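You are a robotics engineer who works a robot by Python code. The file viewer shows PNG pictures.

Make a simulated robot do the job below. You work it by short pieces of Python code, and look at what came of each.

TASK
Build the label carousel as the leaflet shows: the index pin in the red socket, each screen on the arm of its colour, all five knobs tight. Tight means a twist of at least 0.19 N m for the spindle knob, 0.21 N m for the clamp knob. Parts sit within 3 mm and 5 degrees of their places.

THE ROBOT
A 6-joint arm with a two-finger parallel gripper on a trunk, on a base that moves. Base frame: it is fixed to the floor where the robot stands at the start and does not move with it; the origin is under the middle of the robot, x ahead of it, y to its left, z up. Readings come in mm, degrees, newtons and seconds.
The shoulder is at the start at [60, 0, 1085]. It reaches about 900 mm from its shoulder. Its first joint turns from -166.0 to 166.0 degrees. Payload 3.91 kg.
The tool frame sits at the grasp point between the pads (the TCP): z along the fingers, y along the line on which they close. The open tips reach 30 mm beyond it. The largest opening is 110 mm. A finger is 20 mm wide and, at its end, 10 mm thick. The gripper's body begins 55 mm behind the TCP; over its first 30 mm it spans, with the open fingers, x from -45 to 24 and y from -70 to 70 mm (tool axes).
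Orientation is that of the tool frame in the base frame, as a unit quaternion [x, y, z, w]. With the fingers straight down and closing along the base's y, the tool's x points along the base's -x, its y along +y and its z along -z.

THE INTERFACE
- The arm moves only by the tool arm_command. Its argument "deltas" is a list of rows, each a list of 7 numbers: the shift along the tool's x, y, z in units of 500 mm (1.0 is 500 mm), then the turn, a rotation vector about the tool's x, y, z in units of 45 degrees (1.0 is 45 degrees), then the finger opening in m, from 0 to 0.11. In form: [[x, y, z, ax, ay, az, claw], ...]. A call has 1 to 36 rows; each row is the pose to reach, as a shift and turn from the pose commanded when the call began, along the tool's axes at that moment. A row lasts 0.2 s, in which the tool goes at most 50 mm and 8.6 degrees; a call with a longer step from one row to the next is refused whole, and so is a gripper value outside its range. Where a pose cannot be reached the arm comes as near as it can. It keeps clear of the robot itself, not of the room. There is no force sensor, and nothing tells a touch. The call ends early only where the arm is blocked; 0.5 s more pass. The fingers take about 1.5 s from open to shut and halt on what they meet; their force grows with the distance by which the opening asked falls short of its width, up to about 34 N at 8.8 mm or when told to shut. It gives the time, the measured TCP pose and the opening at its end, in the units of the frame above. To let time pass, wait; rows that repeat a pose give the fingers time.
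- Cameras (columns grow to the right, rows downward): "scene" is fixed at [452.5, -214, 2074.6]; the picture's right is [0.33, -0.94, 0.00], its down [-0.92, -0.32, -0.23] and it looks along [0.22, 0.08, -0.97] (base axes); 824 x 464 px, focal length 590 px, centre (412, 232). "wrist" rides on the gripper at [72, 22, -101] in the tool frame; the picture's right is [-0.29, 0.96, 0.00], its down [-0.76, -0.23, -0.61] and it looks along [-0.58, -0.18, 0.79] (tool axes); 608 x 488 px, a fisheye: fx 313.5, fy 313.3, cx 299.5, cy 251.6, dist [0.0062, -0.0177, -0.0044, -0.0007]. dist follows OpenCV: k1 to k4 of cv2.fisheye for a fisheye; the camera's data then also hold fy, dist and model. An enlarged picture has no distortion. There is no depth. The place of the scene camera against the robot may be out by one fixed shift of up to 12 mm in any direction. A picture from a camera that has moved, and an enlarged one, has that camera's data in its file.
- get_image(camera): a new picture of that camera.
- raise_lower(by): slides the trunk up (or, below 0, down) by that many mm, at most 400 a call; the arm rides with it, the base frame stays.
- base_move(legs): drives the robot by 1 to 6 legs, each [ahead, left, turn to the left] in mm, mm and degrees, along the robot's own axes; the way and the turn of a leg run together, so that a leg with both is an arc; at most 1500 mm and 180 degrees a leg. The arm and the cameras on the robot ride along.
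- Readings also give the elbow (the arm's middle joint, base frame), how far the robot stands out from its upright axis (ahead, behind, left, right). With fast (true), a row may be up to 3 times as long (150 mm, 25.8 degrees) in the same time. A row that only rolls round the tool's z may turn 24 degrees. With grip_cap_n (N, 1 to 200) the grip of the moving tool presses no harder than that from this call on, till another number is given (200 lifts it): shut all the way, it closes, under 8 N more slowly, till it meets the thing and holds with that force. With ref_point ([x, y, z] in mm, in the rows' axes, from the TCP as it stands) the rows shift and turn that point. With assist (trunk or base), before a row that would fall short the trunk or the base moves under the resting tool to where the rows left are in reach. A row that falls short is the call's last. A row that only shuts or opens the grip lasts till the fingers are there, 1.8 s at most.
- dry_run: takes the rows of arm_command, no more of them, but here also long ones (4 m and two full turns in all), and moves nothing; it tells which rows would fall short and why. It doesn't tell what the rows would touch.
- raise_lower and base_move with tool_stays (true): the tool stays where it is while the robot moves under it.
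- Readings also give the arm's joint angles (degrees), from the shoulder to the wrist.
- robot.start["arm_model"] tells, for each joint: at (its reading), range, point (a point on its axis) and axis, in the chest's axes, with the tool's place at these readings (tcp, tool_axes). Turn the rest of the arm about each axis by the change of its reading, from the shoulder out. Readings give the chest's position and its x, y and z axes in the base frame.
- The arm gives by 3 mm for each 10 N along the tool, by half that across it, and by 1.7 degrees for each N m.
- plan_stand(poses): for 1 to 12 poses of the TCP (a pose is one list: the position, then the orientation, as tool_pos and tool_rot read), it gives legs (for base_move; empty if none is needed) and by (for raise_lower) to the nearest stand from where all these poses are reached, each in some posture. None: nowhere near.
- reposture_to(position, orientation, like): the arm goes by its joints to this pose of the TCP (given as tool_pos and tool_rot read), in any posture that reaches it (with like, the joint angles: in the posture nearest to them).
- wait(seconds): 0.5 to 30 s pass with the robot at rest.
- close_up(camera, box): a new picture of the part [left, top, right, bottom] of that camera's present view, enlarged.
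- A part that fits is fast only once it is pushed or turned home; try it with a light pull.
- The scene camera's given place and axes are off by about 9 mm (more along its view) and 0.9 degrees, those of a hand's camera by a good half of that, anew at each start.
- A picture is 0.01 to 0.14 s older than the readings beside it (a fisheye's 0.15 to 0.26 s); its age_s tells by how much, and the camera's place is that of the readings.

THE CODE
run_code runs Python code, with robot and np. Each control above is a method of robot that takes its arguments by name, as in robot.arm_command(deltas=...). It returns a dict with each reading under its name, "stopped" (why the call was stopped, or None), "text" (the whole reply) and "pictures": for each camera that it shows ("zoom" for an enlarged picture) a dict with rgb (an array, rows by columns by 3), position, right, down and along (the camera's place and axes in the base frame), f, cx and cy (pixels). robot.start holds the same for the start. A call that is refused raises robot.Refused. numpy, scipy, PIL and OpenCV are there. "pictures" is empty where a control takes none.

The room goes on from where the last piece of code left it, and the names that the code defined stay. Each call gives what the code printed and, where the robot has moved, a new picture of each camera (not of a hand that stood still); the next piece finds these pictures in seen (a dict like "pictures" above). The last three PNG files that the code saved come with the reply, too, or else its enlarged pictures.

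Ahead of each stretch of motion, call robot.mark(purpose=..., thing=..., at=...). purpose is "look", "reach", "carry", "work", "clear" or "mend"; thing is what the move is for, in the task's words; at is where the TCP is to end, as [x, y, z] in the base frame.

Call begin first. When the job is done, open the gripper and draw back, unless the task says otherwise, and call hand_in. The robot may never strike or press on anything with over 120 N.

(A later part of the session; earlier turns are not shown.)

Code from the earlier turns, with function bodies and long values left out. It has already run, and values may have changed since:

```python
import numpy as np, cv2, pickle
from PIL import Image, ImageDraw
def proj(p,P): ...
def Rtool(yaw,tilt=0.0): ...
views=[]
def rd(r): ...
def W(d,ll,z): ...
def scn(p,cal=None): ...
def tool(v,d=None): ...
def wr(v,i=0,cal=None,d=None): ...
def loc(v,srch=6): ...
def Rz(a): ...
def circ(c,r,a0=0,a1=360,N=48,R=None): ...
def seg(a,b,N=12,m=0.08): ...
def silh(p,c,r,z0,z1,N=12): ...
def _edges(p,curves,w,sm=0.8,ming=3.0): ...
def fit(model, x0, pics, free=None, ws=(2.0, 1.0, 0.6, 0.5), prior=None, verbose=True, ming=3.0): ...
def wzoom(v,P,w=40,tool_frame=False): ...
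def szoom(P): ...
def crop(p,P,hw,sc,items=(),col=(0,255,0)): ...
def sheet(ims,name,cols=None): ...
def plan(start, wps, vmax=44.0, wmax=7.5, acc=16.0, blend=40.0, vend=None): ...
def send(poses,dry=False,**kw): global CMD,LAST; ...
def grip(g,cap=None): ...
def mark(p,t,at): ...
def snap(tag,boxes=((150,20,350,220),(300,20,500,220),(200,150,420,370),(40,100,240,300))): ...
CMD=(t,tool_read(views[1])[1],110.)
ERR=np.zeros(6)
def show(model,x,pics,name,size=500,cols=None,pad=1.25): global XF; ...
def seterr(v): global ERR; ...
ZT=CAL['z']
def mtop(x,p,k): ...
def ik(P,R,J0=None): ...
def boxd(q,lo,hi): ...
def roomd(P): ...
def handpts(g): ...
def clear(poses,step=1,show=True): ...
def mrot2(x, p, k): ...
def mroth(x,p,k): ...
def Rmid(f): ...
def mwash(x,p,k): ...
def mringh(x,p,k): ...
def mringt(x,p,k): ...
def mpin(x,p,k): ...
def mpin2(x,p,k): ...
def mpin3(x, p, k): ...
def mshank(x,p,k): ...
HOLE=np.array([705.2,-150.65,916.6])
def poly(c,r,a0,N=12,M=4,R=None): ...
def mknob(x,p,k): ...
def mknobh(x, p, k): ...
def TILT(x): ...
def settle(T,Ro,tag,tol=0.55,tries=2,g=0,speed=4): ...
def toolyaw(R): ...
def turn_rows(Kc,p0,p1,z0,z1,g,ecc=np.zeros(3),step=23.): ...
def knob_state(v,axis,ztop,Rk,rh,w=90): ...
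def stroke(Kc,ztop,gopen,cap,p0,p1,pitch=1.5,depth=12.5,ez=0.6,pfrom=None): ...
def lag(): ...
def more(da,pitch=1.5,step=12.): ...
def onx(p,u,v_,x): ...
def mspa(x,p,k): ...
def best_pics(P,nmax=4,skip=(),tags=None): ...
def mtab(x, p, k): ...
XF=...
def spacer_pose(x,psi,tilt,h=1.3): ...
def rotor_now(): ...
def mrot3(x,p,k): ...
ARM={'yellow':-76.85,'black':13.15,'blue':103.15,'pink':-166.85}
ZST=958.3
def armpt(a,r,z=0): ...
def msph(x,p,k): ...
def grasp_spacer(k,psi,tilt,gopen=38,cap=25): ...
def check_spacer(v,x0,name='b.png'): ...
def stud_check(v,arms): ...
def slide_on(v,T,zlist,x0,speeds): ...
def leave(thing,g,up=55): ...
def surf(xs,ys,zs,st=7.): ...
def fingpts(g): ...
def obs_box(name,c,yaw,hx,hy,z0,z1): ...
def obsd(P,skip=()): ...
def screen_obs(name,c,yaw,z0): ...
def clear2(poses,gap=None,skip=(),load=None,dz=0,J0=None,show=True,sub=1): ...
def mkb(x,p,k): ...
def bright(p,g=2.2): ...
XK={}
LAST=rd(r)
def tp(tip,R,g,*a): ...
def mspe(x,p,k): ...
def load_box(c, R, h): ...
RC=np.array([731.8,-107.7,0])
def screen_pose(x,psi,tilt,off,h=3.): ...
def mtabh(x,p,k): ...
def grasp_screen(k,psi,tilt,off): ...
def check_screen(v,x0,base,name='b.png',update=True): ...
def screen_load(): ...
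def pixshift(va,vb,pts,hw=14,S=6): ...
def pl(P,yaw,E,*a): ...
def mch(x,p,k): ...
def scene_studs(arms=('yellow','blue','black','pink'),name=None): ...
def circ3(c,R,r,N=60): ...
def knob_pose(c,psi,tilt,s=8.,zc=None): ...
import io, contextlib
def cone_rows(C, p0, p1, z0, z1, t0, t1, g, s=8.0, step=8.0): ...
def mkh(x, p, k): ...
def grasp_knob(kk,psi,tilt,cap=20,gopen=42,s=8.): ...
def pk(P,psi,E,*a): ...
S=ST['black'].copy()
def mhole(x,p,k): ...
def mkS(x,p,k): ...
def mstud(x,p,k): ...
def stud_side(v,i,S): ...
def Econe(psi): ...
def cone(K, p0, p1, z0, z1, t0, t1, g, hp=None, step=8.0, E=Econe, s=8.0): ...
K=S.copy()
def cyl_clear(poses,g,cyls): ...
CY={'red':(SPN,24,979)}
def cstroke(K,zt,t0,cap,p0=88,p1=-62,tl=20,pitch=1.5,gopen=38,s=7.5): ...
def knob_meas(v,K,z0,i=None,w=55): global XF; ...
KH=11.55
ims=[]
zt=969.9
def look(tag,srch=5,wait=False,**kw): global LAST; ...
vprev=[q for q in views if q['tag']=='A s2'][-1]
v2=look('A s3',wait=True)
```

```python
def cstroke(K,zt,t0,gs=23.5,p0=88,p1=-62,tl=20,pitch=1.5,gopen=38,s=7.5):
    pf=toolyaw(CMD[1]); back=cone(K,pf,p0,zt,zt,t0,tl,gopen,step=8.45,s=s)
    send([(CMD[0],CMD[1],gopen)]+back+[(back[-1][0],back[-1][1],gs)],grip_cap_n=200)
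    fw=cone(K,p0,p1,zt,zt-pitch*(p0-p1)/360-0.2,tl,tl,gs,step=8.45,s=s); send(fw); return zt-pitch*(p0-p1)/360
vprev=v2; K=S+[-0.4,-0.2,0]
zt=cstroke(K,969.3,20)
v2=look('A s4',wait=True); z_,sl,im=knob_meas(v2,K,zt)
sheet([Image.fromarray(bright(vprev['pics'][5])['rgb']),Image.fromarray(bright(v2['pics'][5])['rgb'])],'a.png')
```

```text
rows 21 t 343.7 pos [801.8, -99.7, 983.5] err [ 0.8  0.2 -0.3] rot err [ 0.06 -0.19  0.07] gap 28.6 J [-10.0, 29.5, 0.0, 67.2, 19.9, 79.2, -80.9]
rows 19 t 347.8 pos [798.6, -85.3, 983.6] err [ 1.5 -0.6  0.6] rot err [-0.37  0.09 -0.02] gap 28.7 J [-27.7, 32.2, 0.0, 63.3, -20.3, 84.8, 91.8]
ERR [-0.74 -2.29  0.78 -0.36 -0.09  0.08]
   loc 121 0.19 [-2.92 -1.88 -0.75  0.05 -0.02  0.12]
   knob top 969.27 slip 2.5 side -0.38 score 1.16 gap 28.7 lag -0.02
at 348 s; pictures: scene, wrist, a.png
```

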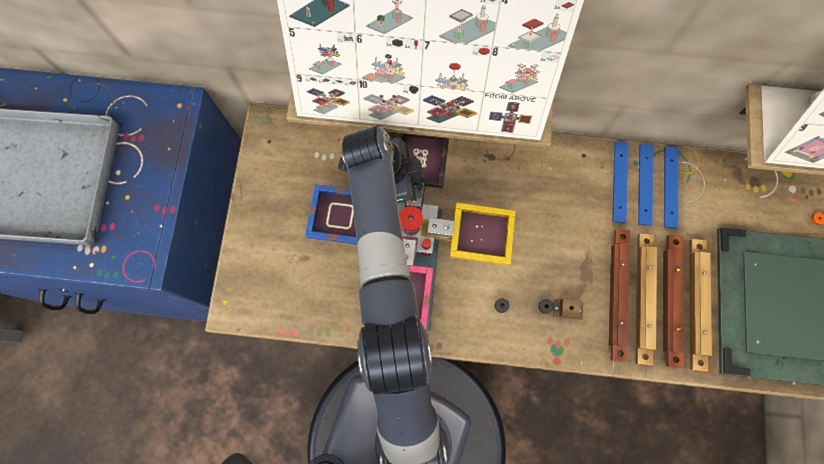

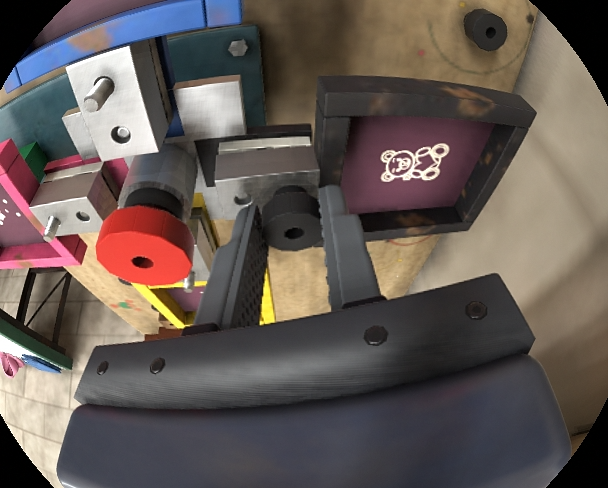

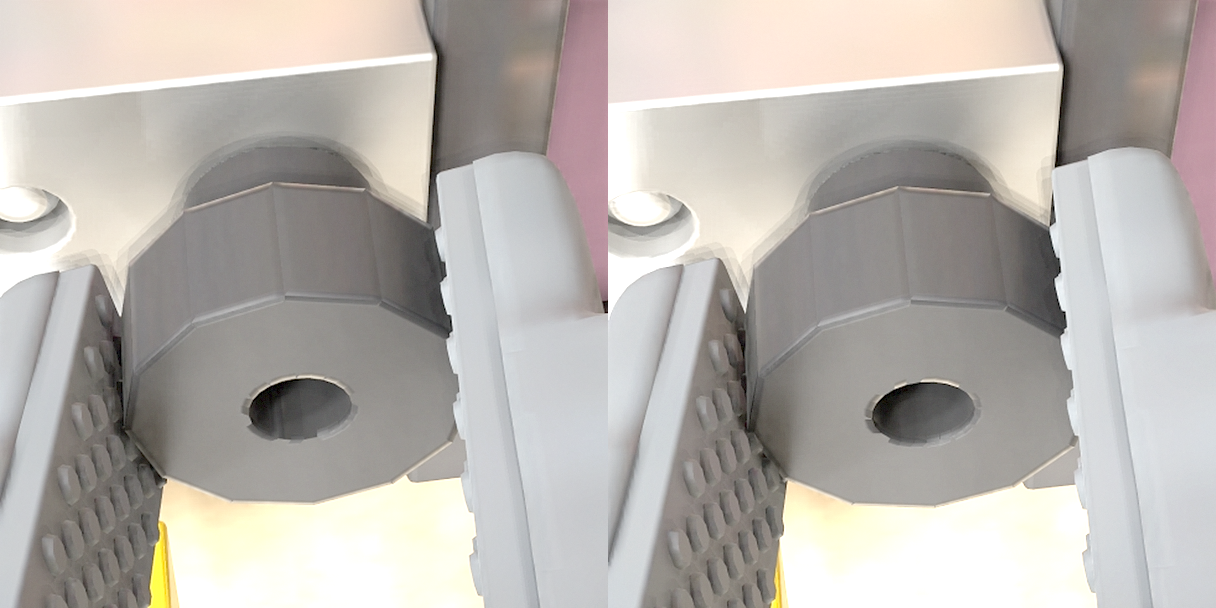

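```python
def knob_gap(v,arm,z0,i=None,show_=False):
    # knob's height over the tab, both fitted in one wrist picture
    c0=armpt(arm,58.6,943.9); i=wzoom(v,armpt(arm,64,952),62) if i is None else i; pw=wr(v,i); t,R=tool(v); psi=toolyaw(R); f=Rz(psi)@[0,1,0]
    ya=ARM[arm]+180-0.4; q=Rz(ya).T@(pw['position']-c0); sd=np.sign(q[1])
    def mt(x,p,k):
        T_=lambda *a: x[:3]+Rz(x[3])@np.array(a,float)
        return [circ(T_(11.9,0,0),4.4,N=24),seg(T_(-24,sd*14.7,0),T_(20,sd*14.7,0),16)]
    xt=fit(mt,[*c0,ya],[pw],free=[0,1,3],ws=(2,1.2,.6,.4),verbose=False,ming=2)
    Kc=xt[:3]+Rz(xt[3])@[-11.9,0,0]
    z_,sl,im=knob_meas(v,Kc,z0,i=i); print('   gap under neck %.2f'%(z_-21.8-943.9),'tab',xt[:2]-c0[:2],round(xt[3]-ya,2))
    return z_-21.8-943.9,sl,crop(bright(pw),armpt(arm,64,952),300,0.8,mt(xt,0,0),(255,0,255))[0]
g_,sl,im=knob_gap(v2,'black',zt); im.save('a.png')
```

```text
knob top 968.59 slip 4.4 side 0.02 score 0.99 gap 28.7 lag -0.02
   gap under neck 2.89 tab [-0.37 -1.08] -8.03
at 348 s; pictures: a.png
```

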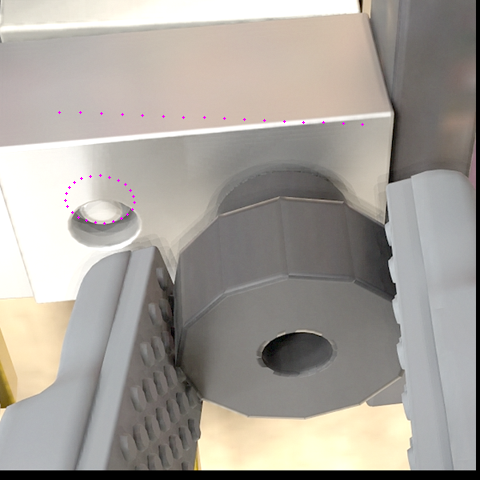

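```python
ims=[]; zt=968.7
for j in range(3):
    zt=cstroke(K,zt,20)
    v2=look('A s',wait=False); z_,sl,im=knob_meas(v2,K,zt); ims.append(Image.fromarray(bright(v2['pics'][5])['rgb']))
    if abs(sl-3)>6 or LAST['finger_gap']>29.4: break
sheet(ims,'a.png')
```

```text
rows 21 t 353.5 pos [803.5, -100.7, 982.6] err [ 2.5 -0.8 -0.6] rot err [-0.26  0.19 -0.2 ] gap 27.9 J [-10.0, 29.8, 0.0, 66.9, 19.9, 79.5, -80.7]
rows 19 t 357.9 pos [799.1, -84.8, 983.0] err [ 2.  -0.1  0.6] rot err [-0.05  0.05  0.27] gap 27.3 J [-27.5, 32.3, 0.0, 63.3, -20.1, 84.6, 91.5]
ERR [-0.47 -2.52  0.54 -0.22  0.1   0.24]
   loc 118 0.26 [-2.9  -1.65 -0.29 -0.02 -0.07  0.21]
   knob top 968.40 slip 8.4 side -0.43 score 1.23 gap 27.3 lag 0.27
rows 21 t 363.0 pos [801.8, -99.8, 982.9] err [0.8 0.1 0.3] rot err [-0.01 -0.04 -0.32] gap 28.8 J [-10.0, 29.6, 0.0, 67.3, 19.9, 79.2, -80.7]
rows 19 t 367.1 pos [800.2, -86.1, 982.6] err [ 3.1 -1.4  0.9] rot err [-0.39  0.1   0.08] gap 28.7 J [-27.6, 32.4, 0.0, 63.3, -20.3, 84.6, 91.6]
   loc failed
   knob top 968.09 slip 7.9 side 1.14 score 0.96 gap 28.7 lag 0.08
rows 21 t 372.5 pos [802.5, -99.7, 982.6] err [1.5 0.2 0.7] rot err [ 0.24 -0.19  0.06] gap 28.7 J [-9.9, 29.7, 0.0, 67.3, 20.3, 79.1, -81.2]
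rows 19 t 376.7 pos [798.1, -85.2, 982.1] err [ 1.  -0.5  1. ] rot err [-0.1   0.32 -0.03] gap 28.7 J [-27.5, 32.4, 0.0, 63.2, -20.0, 84.7, 91.6]
ERR [-0.97 -1.22  0.59 -0.1   0.39  0.14]
   loc 19 0.24 [-2.88 -0.07 -0.65 -0.02  0.06  0.09]
   knob top 965.35 slip 7.8 side -0.75 score 1.21 gap 28.7 lag -0.03
at 377 s; pictures: scene, wrist, a.png
```

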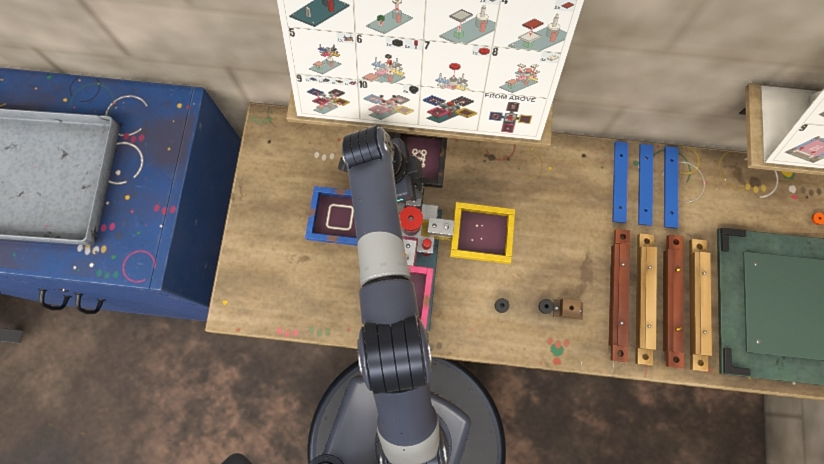

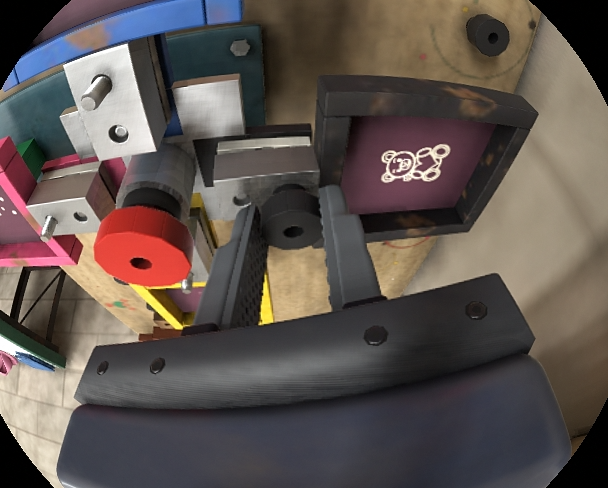

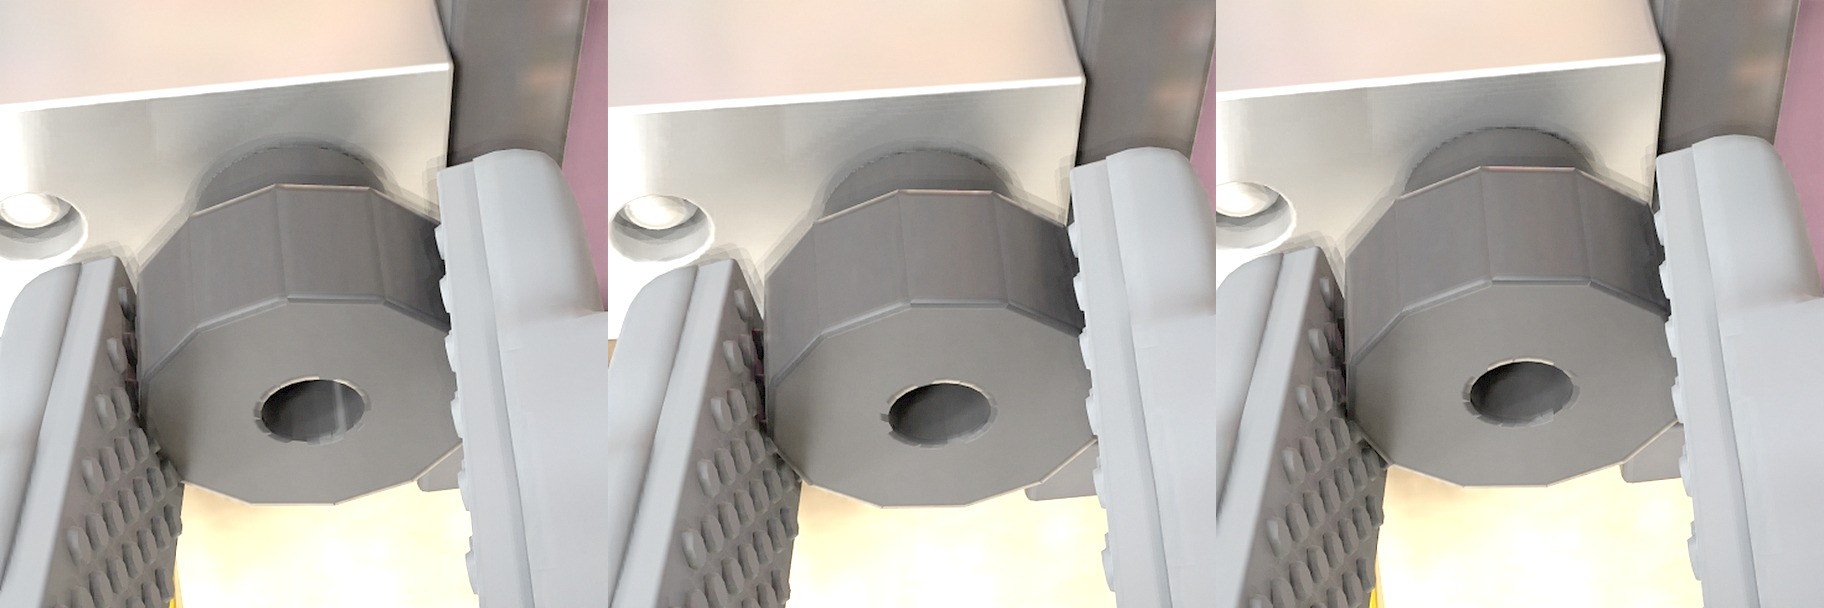

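```python
ims=[]; zt=966.9; sl0=sl
for j in range(2):
    zt=cstroke(K,zt,20)
    v2=look('A s',wait=True); z_,sl,im=knob_meas(v2,K,zt); ims.append(Image.fromarray(bright(v2['pics'][5])['rgb']))
    if abs((sl-sl0+15)%30-15)>5 : break
sheet(ims,'a.png')
```

```text
rows 21 t 382.0 pos [802.7, -100.8, 982.5] err [ 1.7 -0.9  1.1] rot err [-0.1   0.14  0.12] gap 27.3 J [-10.0, 29.8, 0.0, 67.2, 19.9, 79.3, -81.1]
rows 19 t 386.4 pos [799.5, -84.9, 981.2] err [ 2.4 -0.2  0.6] rot err [-0.22  0.13 -0.01] gap 27.3 J [-27.6, 32.4, 0.0, 63.4, -20.2, 84.6, 91.7]
ERR [-0.43 -2.49  1.22 -0.28  0.03  0.14]
   loc 116 0.19 [-2.95 -1.69  0.16 -0.08 -0.02  0.04]
   knob top 967.77 slip 7.0 side -0.10 score 1.25 gap 27.0 lag -0.01
rows 21 t 392.0 pos [802.5, -100.5, 982.1] err [ 1.5 -0.6  1.3] rot err [-0.09 -0.17 -0.01] gap 28.8 J [-10.1, 29.7, 0.0, 67.4, 19.8, 78.8, -81.0]
rows 19 t 396.4 pos [798.6, -85.2, 980.6] err [ 1.5 -0.5  0.7] rot err [-0.15 -0.07 -0.24] gap 28.8 J [-27.6, 32.4, 0.0, 63.6, -20.2, 84.3, 92.1]
ERR [-0.74 -2.29  0.86 -0.22 -0.08 -0.01]
   loc 108 0.19 [-1.98 -1.99  0.18 -0.07 -0.21 -0.01]
   knob top 965.68 slip 9.3 side -0.73 score 1.08 gap 28.8 lag -0.09
at 397 s; pictures: scene, wrist, a.png
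```

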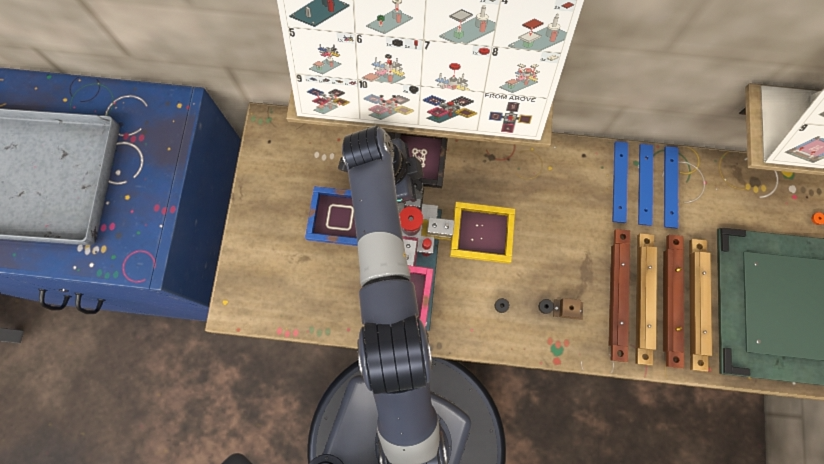

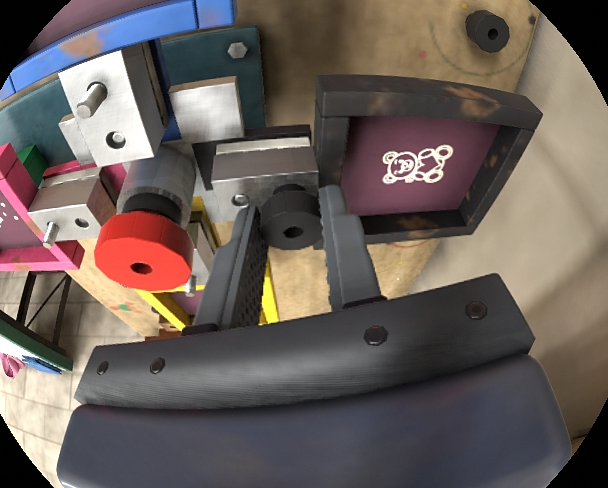

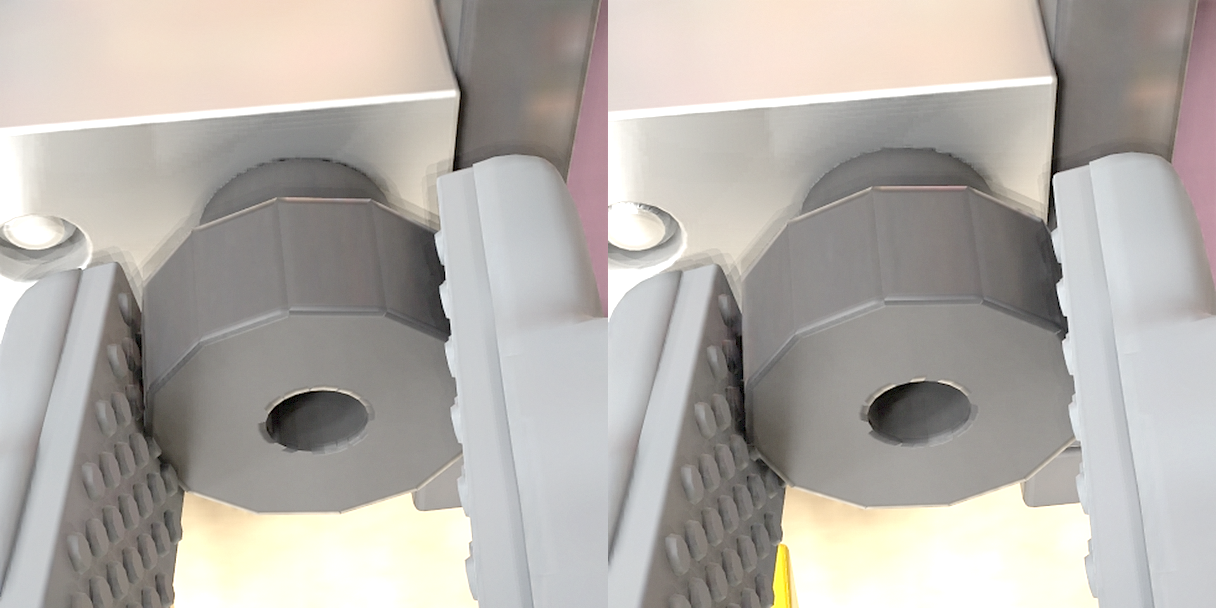

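```python
zt=965.8
pf=toolyaw(CMD[1]); p0=pf+9+120; back=cone(K,pf,p0,zt,zt,20,20,38,step=8.45,s=7.5)
send([(CMD[0],CMD[1],38)]+back+[(back[-1][0],back[-1][1],0)],grip_cap_n=200)
v2=look('A t0',wait=False); z_,sl0,im=knob_meas(v2,K,zt); ims=[im]
def ctwist(K,zt,da,tl=20,s=7.5,step=6):
    p=toolyaw(CMD[1]); send(cone(K,p,p-da,zt,zt,tl,tl,0,step=step,s=s))
ctwist(K,zt,20)
v2=look('A t1',wait=True); z_,sl,im=knob_meas(v2,K,zt); ims.append(im); sheet(ims,'a.png')
```

```text
rows 19 t 401.6 pos [799.5, -100.7, 979.8] err [ 1.3 -1.4 -0.5] rot err [0.   0.19 0.11] gap 28.0 J [-11.3, 25.8, 0.0, 73.2, 17.4, 70.3, -59.8]
ERR [-0.6  -1.59 -0.01  0.08  0.2   0.09]
   loc 123 0.12 [-2.14 -1.04 -0.27  0.12  0.15  0.19]
   knob top 966.17 slip 0.7 side -0.04 score 0.90 gap 28.0 lag 0.11
rows 5 t 403.0 pos [797.5, -98.0, 980.8] err [ 1.6 -0.1  0.5] rot err [-0.17 -0.1   0.13] gap 26.8 J [-13.9, 22.8, 0.0, 77.3, 11.8, 63.3, -36.7]
ERR [-0.16 -1.44  0.44 -0.12 -0.09  0.08]
   loc 145 0.15 [-2.19 -1.08 -0.98  0.08  0.11 -0.  ]
   knob top 966.42 slip -6.5 side -0.55 score 1.32 gap 26.8 lag 0.13
at 403 s; pictures: scene, wrist, a.png
```

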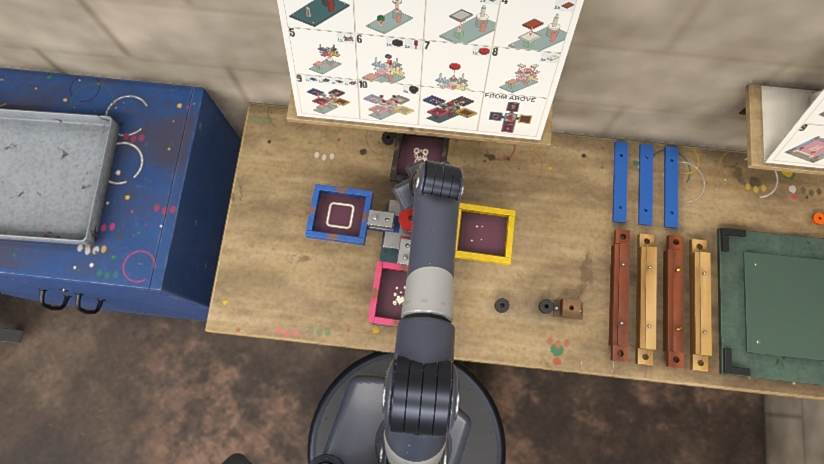

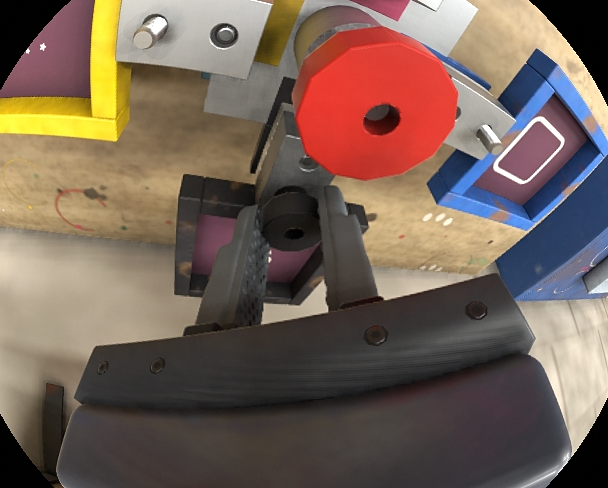

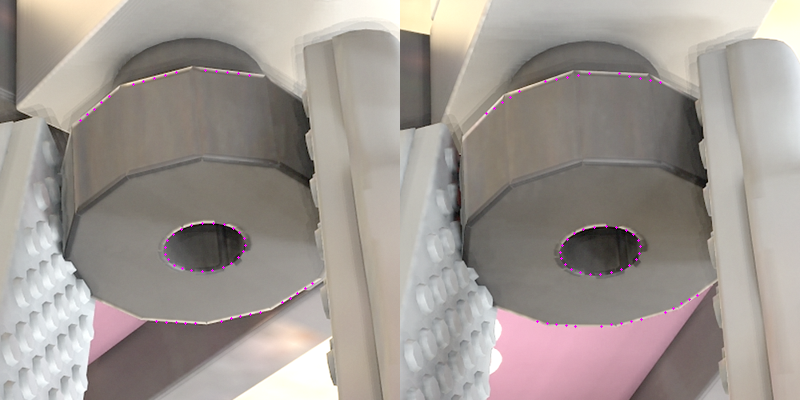

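```python
def phase_meas(v,K,z0,i=None,w=55):
    # knob phase against the pads from the near vertices of the head's lower edge and the far top edge
    t,R=tool(v); psi=toolyaw(R); i=wzoom(v,np.r_[K[:2],z0-10],w) if i is None else i; pw=bright(wr(v,i)); f=Rz(psi)@[0,1,0]
    vw=pw['position']-np.r_[K[:2],z0]; vw[2]=0; vw/=np.linalg.norm(vw); av=np.degrees(np.arctan2(vw[1],vw[0]))
    mh=lambda x,p,k:[circ(np.array([K[0],K[1],x[0]])+x[1]*f,4.26,N=32)]
    xs=[fit(mh,[z0+dz,0],[pw],ws=(1.2,.6,.4),verbose=False,ming=1.) for dz in(-1,0,1)]; x=np.median(xs,0); c=np.array([K[0],K[1],x[0]])+x[1]*f
    g=cv2.GaussianBlur(pw['rgb'].astype(np.float32).mean(2),(0,0),1.0)
    an=np.arange(-52,52.1,1.); rr=np.arange(13.0,16.3,0.04); A=np.radians(av+an)
    def prof(z,A):
        Pp=c+np.stack([np.cos(A)[:,None]*rr,np.sin(A)[:,None]*rr,np.full((len(A),len(rr)),z)],-1); uv=proj(pw,Pp).astype(np.float32)
        im=cv2.remap(g,uv[...,0],uv[...,1],cv2.INTER_LINEAR); return np.abs(np.gradient(im,axis=1))
    G1=prof(-KH,A); G2=prof(0,A); sc=[]
    for ph in np.arange(0,30,.5):
        d=(av+an-psi-ph)%30-15; r=14.84*np.cos(np.radians(15))/np.cos(np.radians(d)); s_=0
        for G in (G1,G2):
            G=G/(G.max(1,keepdims=True)+.3); b=0
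            for dr in np.arange(-.7,.71,.04):
              for sl_ in (-.003,0,.003):
                k=np.clip(((r+dr+sl_*an-rr[0])/0.04).round().astype(int),0,len(rr)-1); b=max(b,G[np.arange(len(an)),k].mean())
            s_+=b
        sc.append(s_)
    ph=np.arange(0,30,.5)[int(np.argmax(sc))]; slip=(ph-15+15)%30-15
    print('   top %.2f side %.2f slip %.1f (q %.2f/%.2f) gap %.1f lag %.2f'%(x[0],x[1],slip,max(sc),np.median(sc),LAST['finger_gap'],lag()))
    return x[0],slip,crop(pw,c-[0,0,6],250,0.8,[np.array([c+Rz(psi+ph+30*j)@[14.84,0,-KH] for j in range(12)])],(255,0,255))[0]
ims=[]
for q in views[-2:]: ims.append(phase_meas(q,K,zt,i=5)[2])
ctwist(K,zt,20)
v2=look('A t2',wait=True); z_,sl,im=phase_meas(v2,K,zt); ims.append(im); sheet(ims,'a.png')
```

```text
top 966.17 side -0.10 slip -0.5 (q 1.38/0.98) gap 26.8 lag 0.13
   top 966.48 side -0.57 slip 5.5 (q 1.43/0.94) gap 26.8 lag 0.13
rows 5 t 404.8 pos [796.7, -96.3, 981.1] err [ 2.5 -0.6  0.8] rot err [-0.24  0.11 -0.01] gap 26.8 J [-17.2, 21.4, 0.0, 79.1, 3.7, 59.8, -11.1]
ERR [-0.02 -1.68  0.33 -0.18  0.04  0.04]
   loc 207 0.17 [-2.24 -1.28 -0.53 -0.03  0.08 -0.03]
   top 966.48 side -0.64 slip 5.5 (q 1.45/0.96) gap 26.8 lag -0.01
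at 405 s; pictures: scene, wrist, a.png
```

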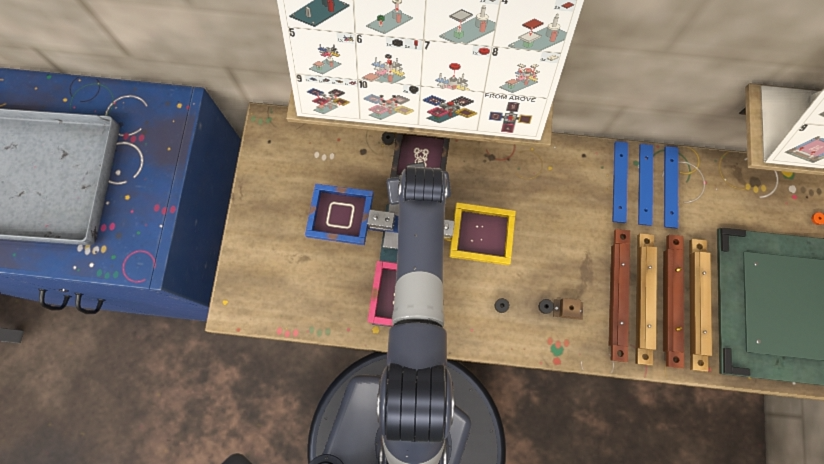

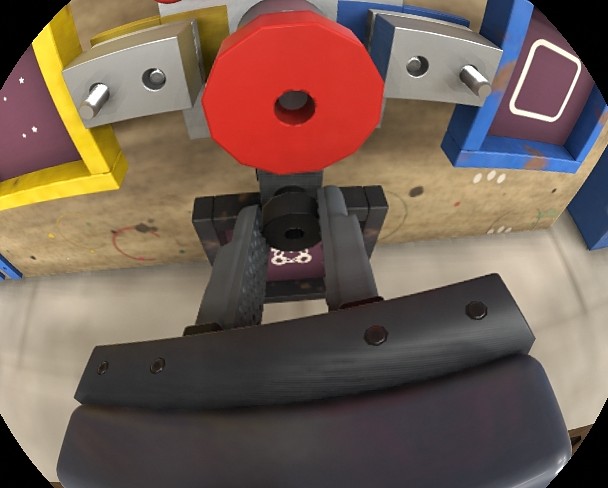

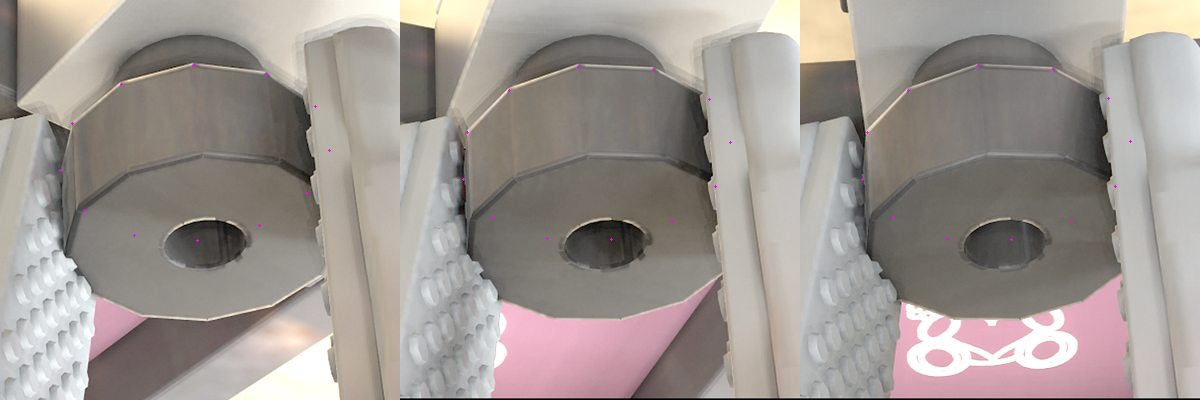

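```python
ims=[im]
for j in range(2):
    ctwist(K,966.0,44,step=8)
    v2=look('A t3',wait=True); z_,sl,im=phase_meas(v2,K,zt); ims.append(im)
    if abs(sl-5.5)>3 or lag()>0.35: break
sheet(ims,'a.png')
```

```text
rows 7 t 407.0 pos [794.1, -89.2, 980.2] err [ 0.6  0.5 -0.3] rot err [-0.31 -0.08 -0.2 ] gap 26.8 J [-24.7, 23.8, 0.0, 75.9, -14.8, 65.8, 46.5]
ERR [ 0.11 -1.9  -0.   -0.34 -0.12 -0.19]
   loc 130 0.14 [-1.63 -1.72 -0.1  -0.13  0.03  0.04]
   top 966.75 side -0.20 slip 5.5 (q 1.40/0.98) gap 26.8 lag -0.05
rows 7 t 409.2 pos [798.7, -85.6, 981.2] err [ 1.7 -0.8  0.7] rot err [-0.24 -0.01  0.25] gap 26.8 J [-27.6, 32.1, 0.0, 64.0, -20.3, 83.8, 90.9]
ERR [-0.5  -2.65  0.13 -0.39 -0.05  0.24]
   loc 121 0.21 [-2.54 -1.47 -0.68 -0.02 -0.06  0.11]
   top 966.93 side -0.36 slip 5.5 (q 1.34/0.88) gap 26.8 lag 0.25
at 410 s; pictures: scene, wrist, a.png
```

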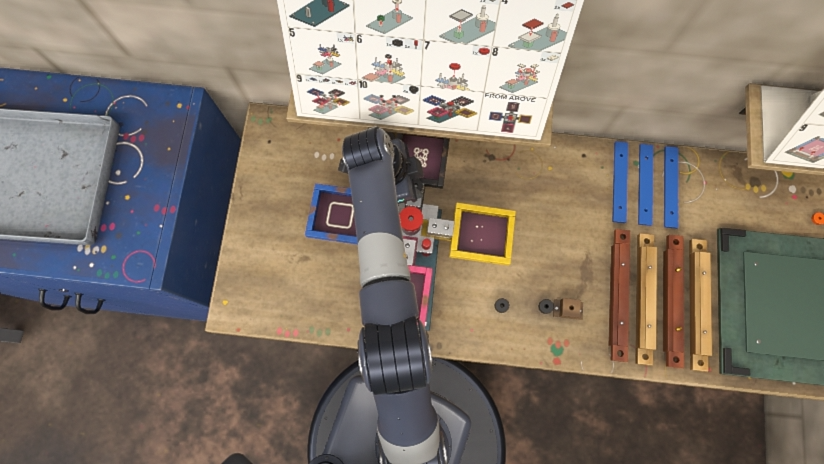

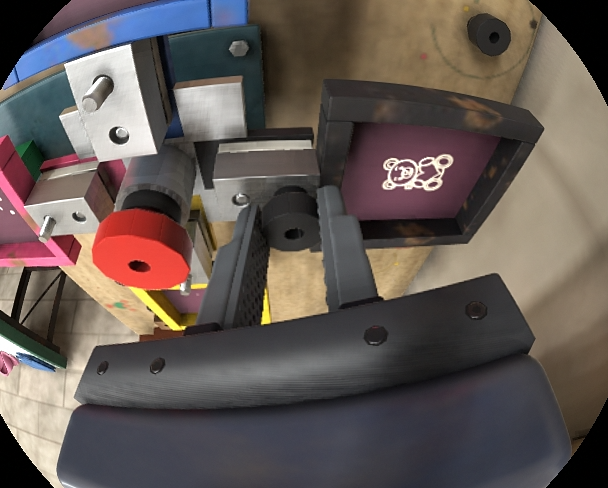

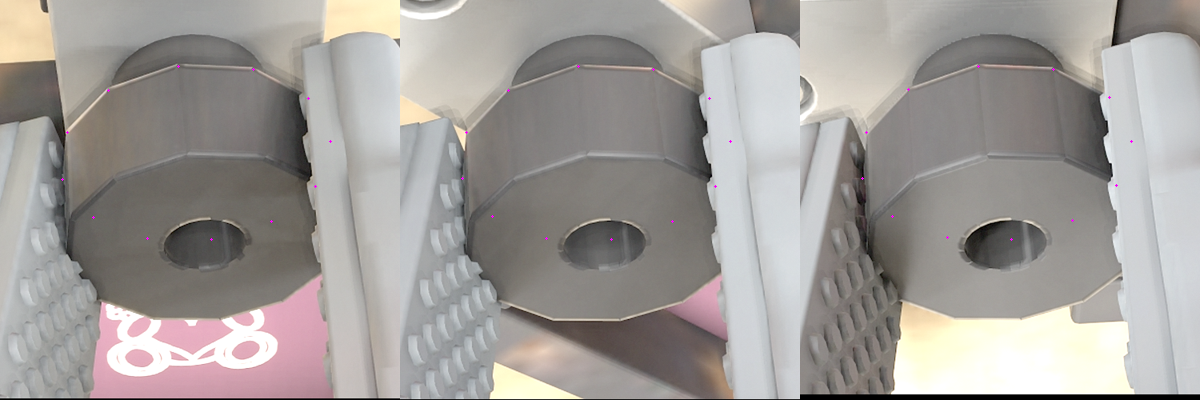

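```python
zt=965.9
pf=toolyaw(CMD[1]); p0=pf+149; back=cone(K,pf,p0,zt,zt,20,20,38,step=8.45,s=7.5)
send([(CMD[0],CMD[1],38)]+back+[(back[-1][0],back[-1][1],0)],grip_cap_n=200)
v2=look('A t4',wait=False); z_,sl0,im=phase_meas(v2,K,zt); ims=[im]
for j in range(3):
    ctwist(K,zt-0.2*j,(40,50,50)[j],step=8)
    v2=look('A t5',wait=True); z_,sl,im=phase_meas(v2,K,zt); ims.append(im)
    if abs(sl-5.5)>3 or lag()>0.4: break
sheet(ims,'a.png')
```

```text
rows 21 t 415.0 pos [803.4, -100.2, 980.4] err [ 2.4 -0.3  0. ] rot err [0.14 0.08 0.02] gap 28.6 J [-10.0, 29.9, 0.0, 67.3, 20.0, 79.0, -81.0]
ERR [-0.22 -0.54 -0.05  0.09  0.14  0.13]
   loc 91 0.13 [-1.9  -0.91 -0.32  0.03  0.14  0.06]
   top 965.72 side -0.35 slip 7.5 (q 1.51/0.97) gap 28.6 lag 0.02
rows 6 t 416.6 pos [798.7, -100.7, 980.3] err [ 2.7 -2.8 -0.1] rot err [-0.08 -0.32  0.7 ] gap 27.0 J [-13.6, 23.0, 0.0, 77.1, 12.4, 63.4, -38.9]
ERR [ 1.34 -2.39  0.1  -0.01 -0.41  0.54]
   loc 138 0.14 [-1.5  -0.84  0.07  0.08  0.    0.08]
   top 965.31 side -1.98 slip -6.5 (q 1.08/0.81) gap 26.9 lag 0.43
at 417 s; pictures: scene, wrist, a.png
```

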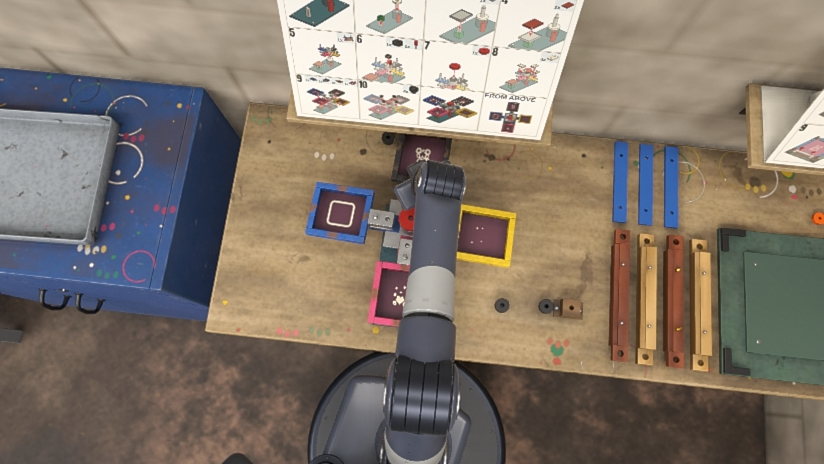

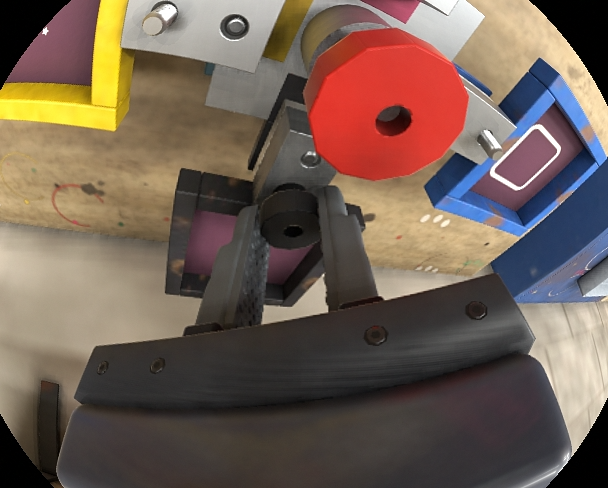

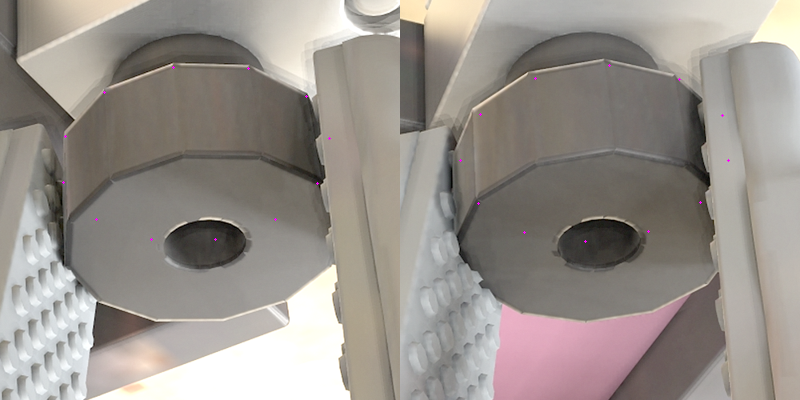

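```python
obs_box('kn black',K,13,14,14,944,966); CY['black']=(K,15,966)
psiB=XK['B'][3]+15-90; TB=50
Pg,Rg=knob_pose(XK['B'],psiB,TB); print(Pg,psiB,(Pg+30*Rg[:,2])[2]-10*np.sin(np.radians(TB))-ZT)
ERRL=np.array([-0.6,-2.8,0.7,-0.1,0.,-0.05])
w1=(CMD[0]-36*CMD[1][:,2],CMD[1],40)
w2=tp(W(755,-185,1003),Rtool(-5,30),42)
w3=tp(W(790,-105,975),Rtool(psiB+8,TB-3),42)
w4=tp(W(835,-125,915),Rtool(psiB,TB),42)
pre=(Pg-36*Rg[:,2]-ERRL[:3],Rg,42)
ps=plan((CMD[0],CMD[1],40),[w1,w2,w3,w4,pre],vmax=36,wmax=7); print(len(ps))
for a_,b_ in((2,8),(8,14),(14,18),(18,99)):
    if ps[a_:b_]: clear2(ps[a_:b_],J0=[-35,45,0,60,-35,65,70] if a_>2 else None)
print(cyl_clear(ps[1:],40,CY))
```

```text
[904.67  22.82 880.97] -53.50952352738805 2.9205019016303595
21
{'fingers': (19.3, 'kn black', 0)}
  Jmin [-32.  17.   0.  77. -15.  59. -25.] Jmax [-16.  18.   0.  79.   8.  64.  32.] step [ 3.  1.  0.  1.  5.  3. 12.]
{}
  Jmin [-49.  18.   0.  61. -42.  62.  43.] Jmax [-35.  36.   0.  77. -20.  81.  89.] step [ 3.  5.  0.  5.  6.  5. 11.]
{'fingers': (27.1, 'blue frame', 1), 'body/room': (28.5, '', 1), 'body': (7.4, 'blue frame', 3)}
  Jmin [-51.  41.   0.  40. -49.  87.  94.] Jmax [-48.  57.   0.  55. -45.  94. 102.] step [2. 6. 0. 7. 2. 5. 5.]
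{'fingers': (18.5, 'knobB', 2), 'body/room': (27.9, '', 2), 'body': (22.0, 'blue frame', 0), 'wrist/room': (29.3, '', 2)}
  Jmin [-45.  60.   0.  35. -50.  90.  99.] Jmax [-42.  63.   0.  38. -49.  92. 101.] step [2. 2. 0. 2. 0. 2. 1.]
(17.9, 'fingers', 'black', 0)
at 417 s; pictures: none, as the robot has not moved
```

```python
def quiet(fn,*a,**k):
    f=io.StringIO()
    with contextlib.redirect_stdout(f): r=fn(*a,**k)
    return r,f.getvalue().split('\n')[0]
res=[]
for d3,l3,z3 in((800,-100,972),(812,-95,965),(820,-80,965),(825,-105,960)):
    for d4,l4,z4 in((850,-125,915),(858,-125,920),(850,-110,915)):
        w3=tp(W(d3,l3,z3),Rtool(psiB+3,TB),42); w4=tp(W(d4,l4,z4),Rtool(psiB,TB),42)
        ps=plan((CMD[0],CMD[1],40),[w1,w2,w3,w4,pre],vmax=24,wmax=5)
        (m,J),tx=quiet(clear2,ps[10:],skip=('knobB',),J0=[-35,45,0,60,-35,65,70]); print((d3,l3,z3),(d4,l4,z4),m,tx)
```

```text
(800, -100, 972) (850, -125, 915) 17.7 {'body/room': (25.2, '', 11), 'body': (17.7, 'blue frame', 14), 'wrist/room': (29.3, '', 18), 'forearm/room': (29.9, '', 17)}
(800, -100, 972) (858, -125, 920) 24.7 {'body/room': (25.2, '', 11), 'body': (24.7, 'blue frame', 14), 'wrist/room': (28.9, '', 17), 'forearm/room': (28.6, '', 16)}
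(800, -100, 972) (850, -110, 915) 17.0 {'body/room': (25.7, '', 10), 'body': (17.0, 'blue frame', 14), 'wrist/room': (29.3, '', 18)}
(812, -95, 965) (850, -125, 915) 17.9 {'body/room': (21.6, '', 10), 'body': (17.9, 'blue frame', 14), 'wrist/room': (29.3, '', 18), 'forearm/room': (29.9, '', 17)}
(812, -95, 965) (858, -125, 920) 21.6 {'body/room': (21.6, '', 10), 'body': (25.0, 'blue frame', 14), 'wrist/room': (29.0, '', 17), 'forearm/room': (28.6, '', 16)}
(812, -95, 965) (850, -110, 915) 17.8 {'body/room': (21.1, '', 10), 'body': (17.8, 'blue frame', 14), 'wrist/room': (29.3, '', 18)}
(820, -80, 965) (850, -125, 915) 18.7 {'body/room': (19.5, '', 9), 'body': (18.7, 'blue frame', 14), 'wrist/room': (29.3, '', 18), 'forearm/room': (29.9, '', 17)}
(820, -80, 965) (858, -125, 920) 19.6 {'body/room': (19.6, '', 9), 'body': (26.1, 'blue frame', 14), 'wrist/room': (29.0, '', 17), 'forearm/room': (28.6, '', 16)}
(820, -80, 965) (850, -110, 915) 18.6 {'body/room': (19.1, '', 9), 'body': (18.6, 'blue frame', 14), 'wrist/room': (29.3, '', 18)}
(825, -105, 960) (850, -125, 915) 16.6 {'body/room': (16.6, '', 10), 'body': (20.2, 'blue frame', 13), 'wrist/room': (29.3, '', 17), 'neck/room': (25.3, '', 10), 'forearm/room': (29.9, '', 16)}
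(825, -105, 960) (858, -125, 920) 16.5 {'body/room': (16.5, '', 10), 'body': (26.7, 'blue frame', 13), 'wrist/room': (28.9, '', 16), 'neck/room': (25.3, '', 10), 'forearm/room': (28.6, '', 15)}
(825, -105, 960) (850, -110, 915) 16.7 {'body/room': (16.7, '', 9), 'body': (18.6, 'blue frame', 13), 'wrist/room': (29.3, '', 17), 'neck/room': (25.5, '', 10)}
at 417 s; pictures: none, as the robot has not moved
```

```python
w3=tp(W(800,-100,972),Rtool(psiB+3,TB),42); w4=tp(W(858,-125,920),Rtool(psiB,TB),42)
ps=plan((CMD[0],CMD[1],40),[w1,w2,w3,w4+(18,),pre+(14,)],vmax=34,wmax=7); print(len(ps))
m,_=clear2(ps[2:],J0=None); assert m>15
mark('clear','black knob',w1[0]); grip(40)
mark('reach','black knob',Pg)
send(ps)
v=look('before knob B',wait=True); i=wzoom(v,XK['B'][:3]-[0,0,8],45); pw=bright(wr(v,i))
def mkside(x,p,k):
    c=x[:3]; vw=p['position']-XF[:3]; vw[2]=0; vw/=np.linalg.norm(vw); c0=poly(np.zeros(3),14.84,XF[3])
    top=[q for q,q0 in zip(poly(c,14.84,x[3],M=4),c0) if q0.mean(0)@vw<0]
    lo=[q for q,q0 in zip(poly(c-[0,0,KH],14.84,x[3],M=4),c0) if q0.mean(0)@vw>5]
    a=np.degrees(np.arctan2(vw[1],vw[0]))
    return top+lo+silh(p,c[:2],8.7,c[2]-20.5,c[2]-14.5)+[circ(c-[0,0,21.6],8.7,a-70,a+70,16)]
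x=fit(mkside,XK['B'],[pw],free=[0,1,3],ws=(2,1,.6,.4),ming=1.5); show(mkside,x,[pw],'a.png',600,pad=1.6); print(x-XK['B'])
ST=scene_studs(('yellow','blue','pink'),name='b.png')
```

```text
26
{'fingers': (18.5, 'knobB', 23), 'body/room': (24.8, '', 13), 'body': (25.0, 'blue frame', 17), 'wrist/room': (29.0, '', 22), 'forearm/room': (28.0, '', 21)}
  Jmin [-52.  17.   0.  32. -50.  59. -25.] Jmax [-16.  63.   0.  79.   8.  98. 100.] step [ 3.  5.  0.  7.  6.  6. 12.]
rows 1 t 417.6 pos [797.6, -98.4, 980.5] err [ 1.6 -0.5  0.1] rot err [-0.26  0.04  0.06] gap 39.6 J [-13.8, 23.0, 0.0, 76.9, 12.0, 63.9, -37.7]
rows 26 t 423.7 pos [890.6, 47.5, 902.7] err [ 1.7 -0.3 -0.7] rot err [-0.31 -0.22 -0.08] gap 41.9 J [-42.0, 62.9, 0.0, 34.4, -49.9, 89.8, 99.5]
ERR [-1.12 -3.23  0.56 -0.29 -0.25 -0.13]
   loc 248 0.18 [-3.16 -2.25  0.9  -0.08 -0.03  0.15]
fit [914.33   9.94 872.83  18.19  14.88   4.26] med 0.053 n 78 sd [0.08 0.11 3.52]
[-0.36  0.67  0.   -3.3   0.    0.  ]
yellow [-2.28 -1.34] 0.53
blue [-0.54 -1.88] 2.27
pink [0.56 1.92] 1.37
at 424 s; pictures: scene, wrist, a.png, b.png
```

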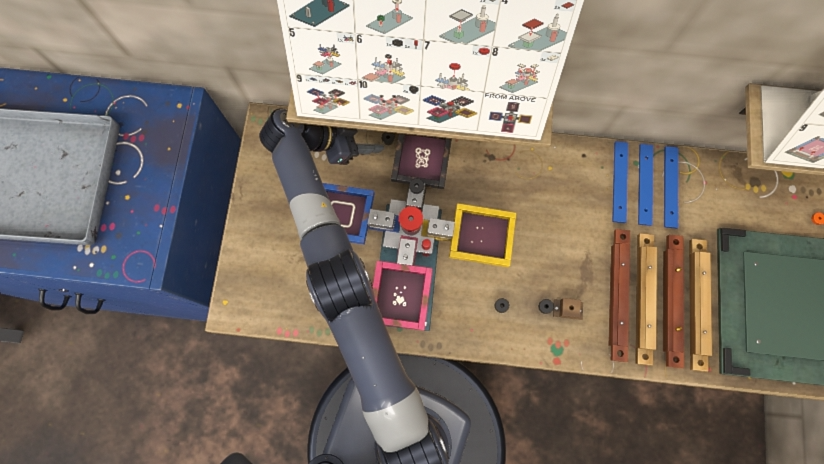

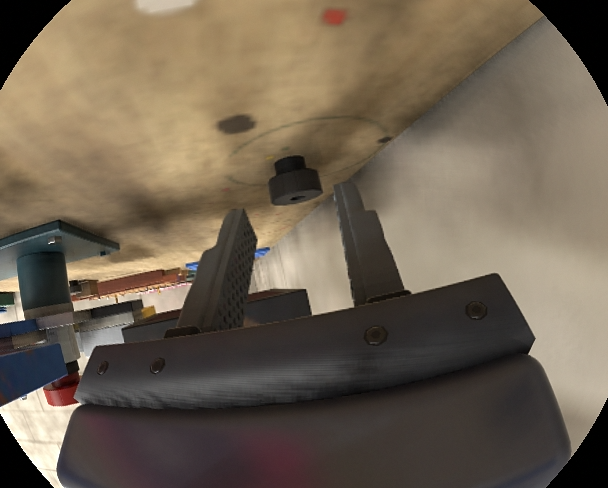

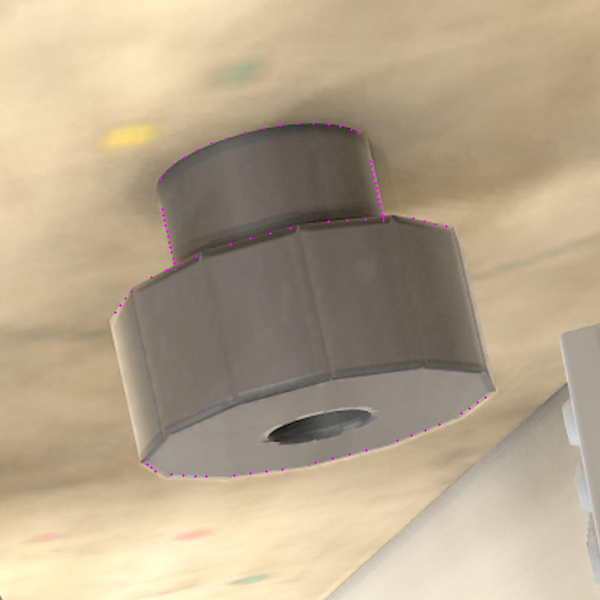

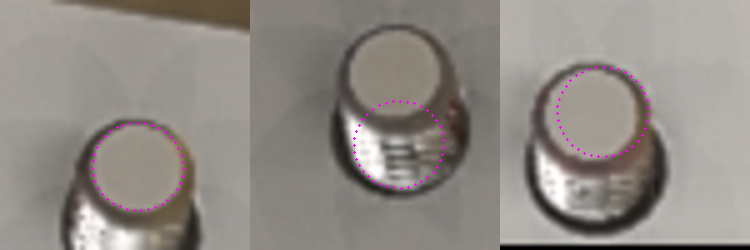

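```python
zs=szoom(armpt('black',0,945)); p=scn(zs); Image.fromarray(zs['rgb']).resize((1648,928),Image.BICUBIC).save('a.png')
def scene_studs(arms=('yellow','blue','black','pink'),name=None,yaw0=0.,zs=None,sh=(0.4,-0.4)):
    zs=zs or szoom(armpt('black',0,950)); p=scn(zs); out={}; ims=[]
    for a in arms:
        S0_=armpt(a,70.5,ZST); S=RC+Rz(ARM[a]+yaw0)@[70.5,0,ZST]+[sh[0],sh[1],0]; best=None
        for dx in (-1.6,-.8,0,.8,1.6):
            for dy in (-1.6,-.8,0,.8,1.6):
                y=fit(mtop,[*(S+[dx,dy,0]),2.95],[p],free=[0,1],ws=(.6,.3),verbose=False,ming=2)
                c=np.vstack([circ(y[:3],2.3,N=30),circ(y[:3],1.2,N=12)]); uv=proj(p,c); g=np.array([p['rgb'][int(round(b_)),int(round(a_))] for a_,b_ in uv],float)
                Q,Nn,G=_edges(p,mtop(y,p,0),2,ming=2); sc=np.mean(abs(((proj(p,np.concatenate(mtop(y,p,0)))-Q)*Nn).sum(1)))+0.05*g.std(0).mean()
                if best is None or sc<best[0]: best=(sc,y)
        y=best[1]; out[a]=y[:3]; e=y[:3]-S0_; print(a,e[:2],'tangential deg',round(np.degrees(e@(Rz(ARM[a]+90)@[1,0,0])/70.5),2),round(best[0],2)); ims.append(crop(p,y[:3],25,5,mtop(y,0,0),(255,0,255)))
    if name: sheet(ims,name)
    return out
ST=scene_studs(('yellow','blue','pink'),name='b.png',yaw0=-2.3,zs=zs)
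yp=fit(mtop,[HOLE[0]-1.5,HOLE[1]+1,940.6,7.5],[p],free=[0,1,3],ws=(2.5,1.5,.6,.3)); print('pin head',yp[:2]-np.array(HOLE)[:2])
crop(p,np.r_[HOLE[:2],920],110,4,mtop(yp,0,0)+[circ(np.r_[HOLE[:2],940.6],8.5,N=40)],(0,255,0))[0].save('c.png')
```

```text
yellow [-2.48 -1.32] tangential deg -2.2 0.47
blue [3.72 0.03] tangential deg -2.95 0.51
pink [0.11 2.57] tangential deg -2.02 0.52
fit [ 704.21 -150.29  940.6     8.42] med 0.076 n 39 sd [0.07 0.13 0.06]
pin head [-0.99  0.36]
at 424 s; pictures: a.png, b.png, c.png
```

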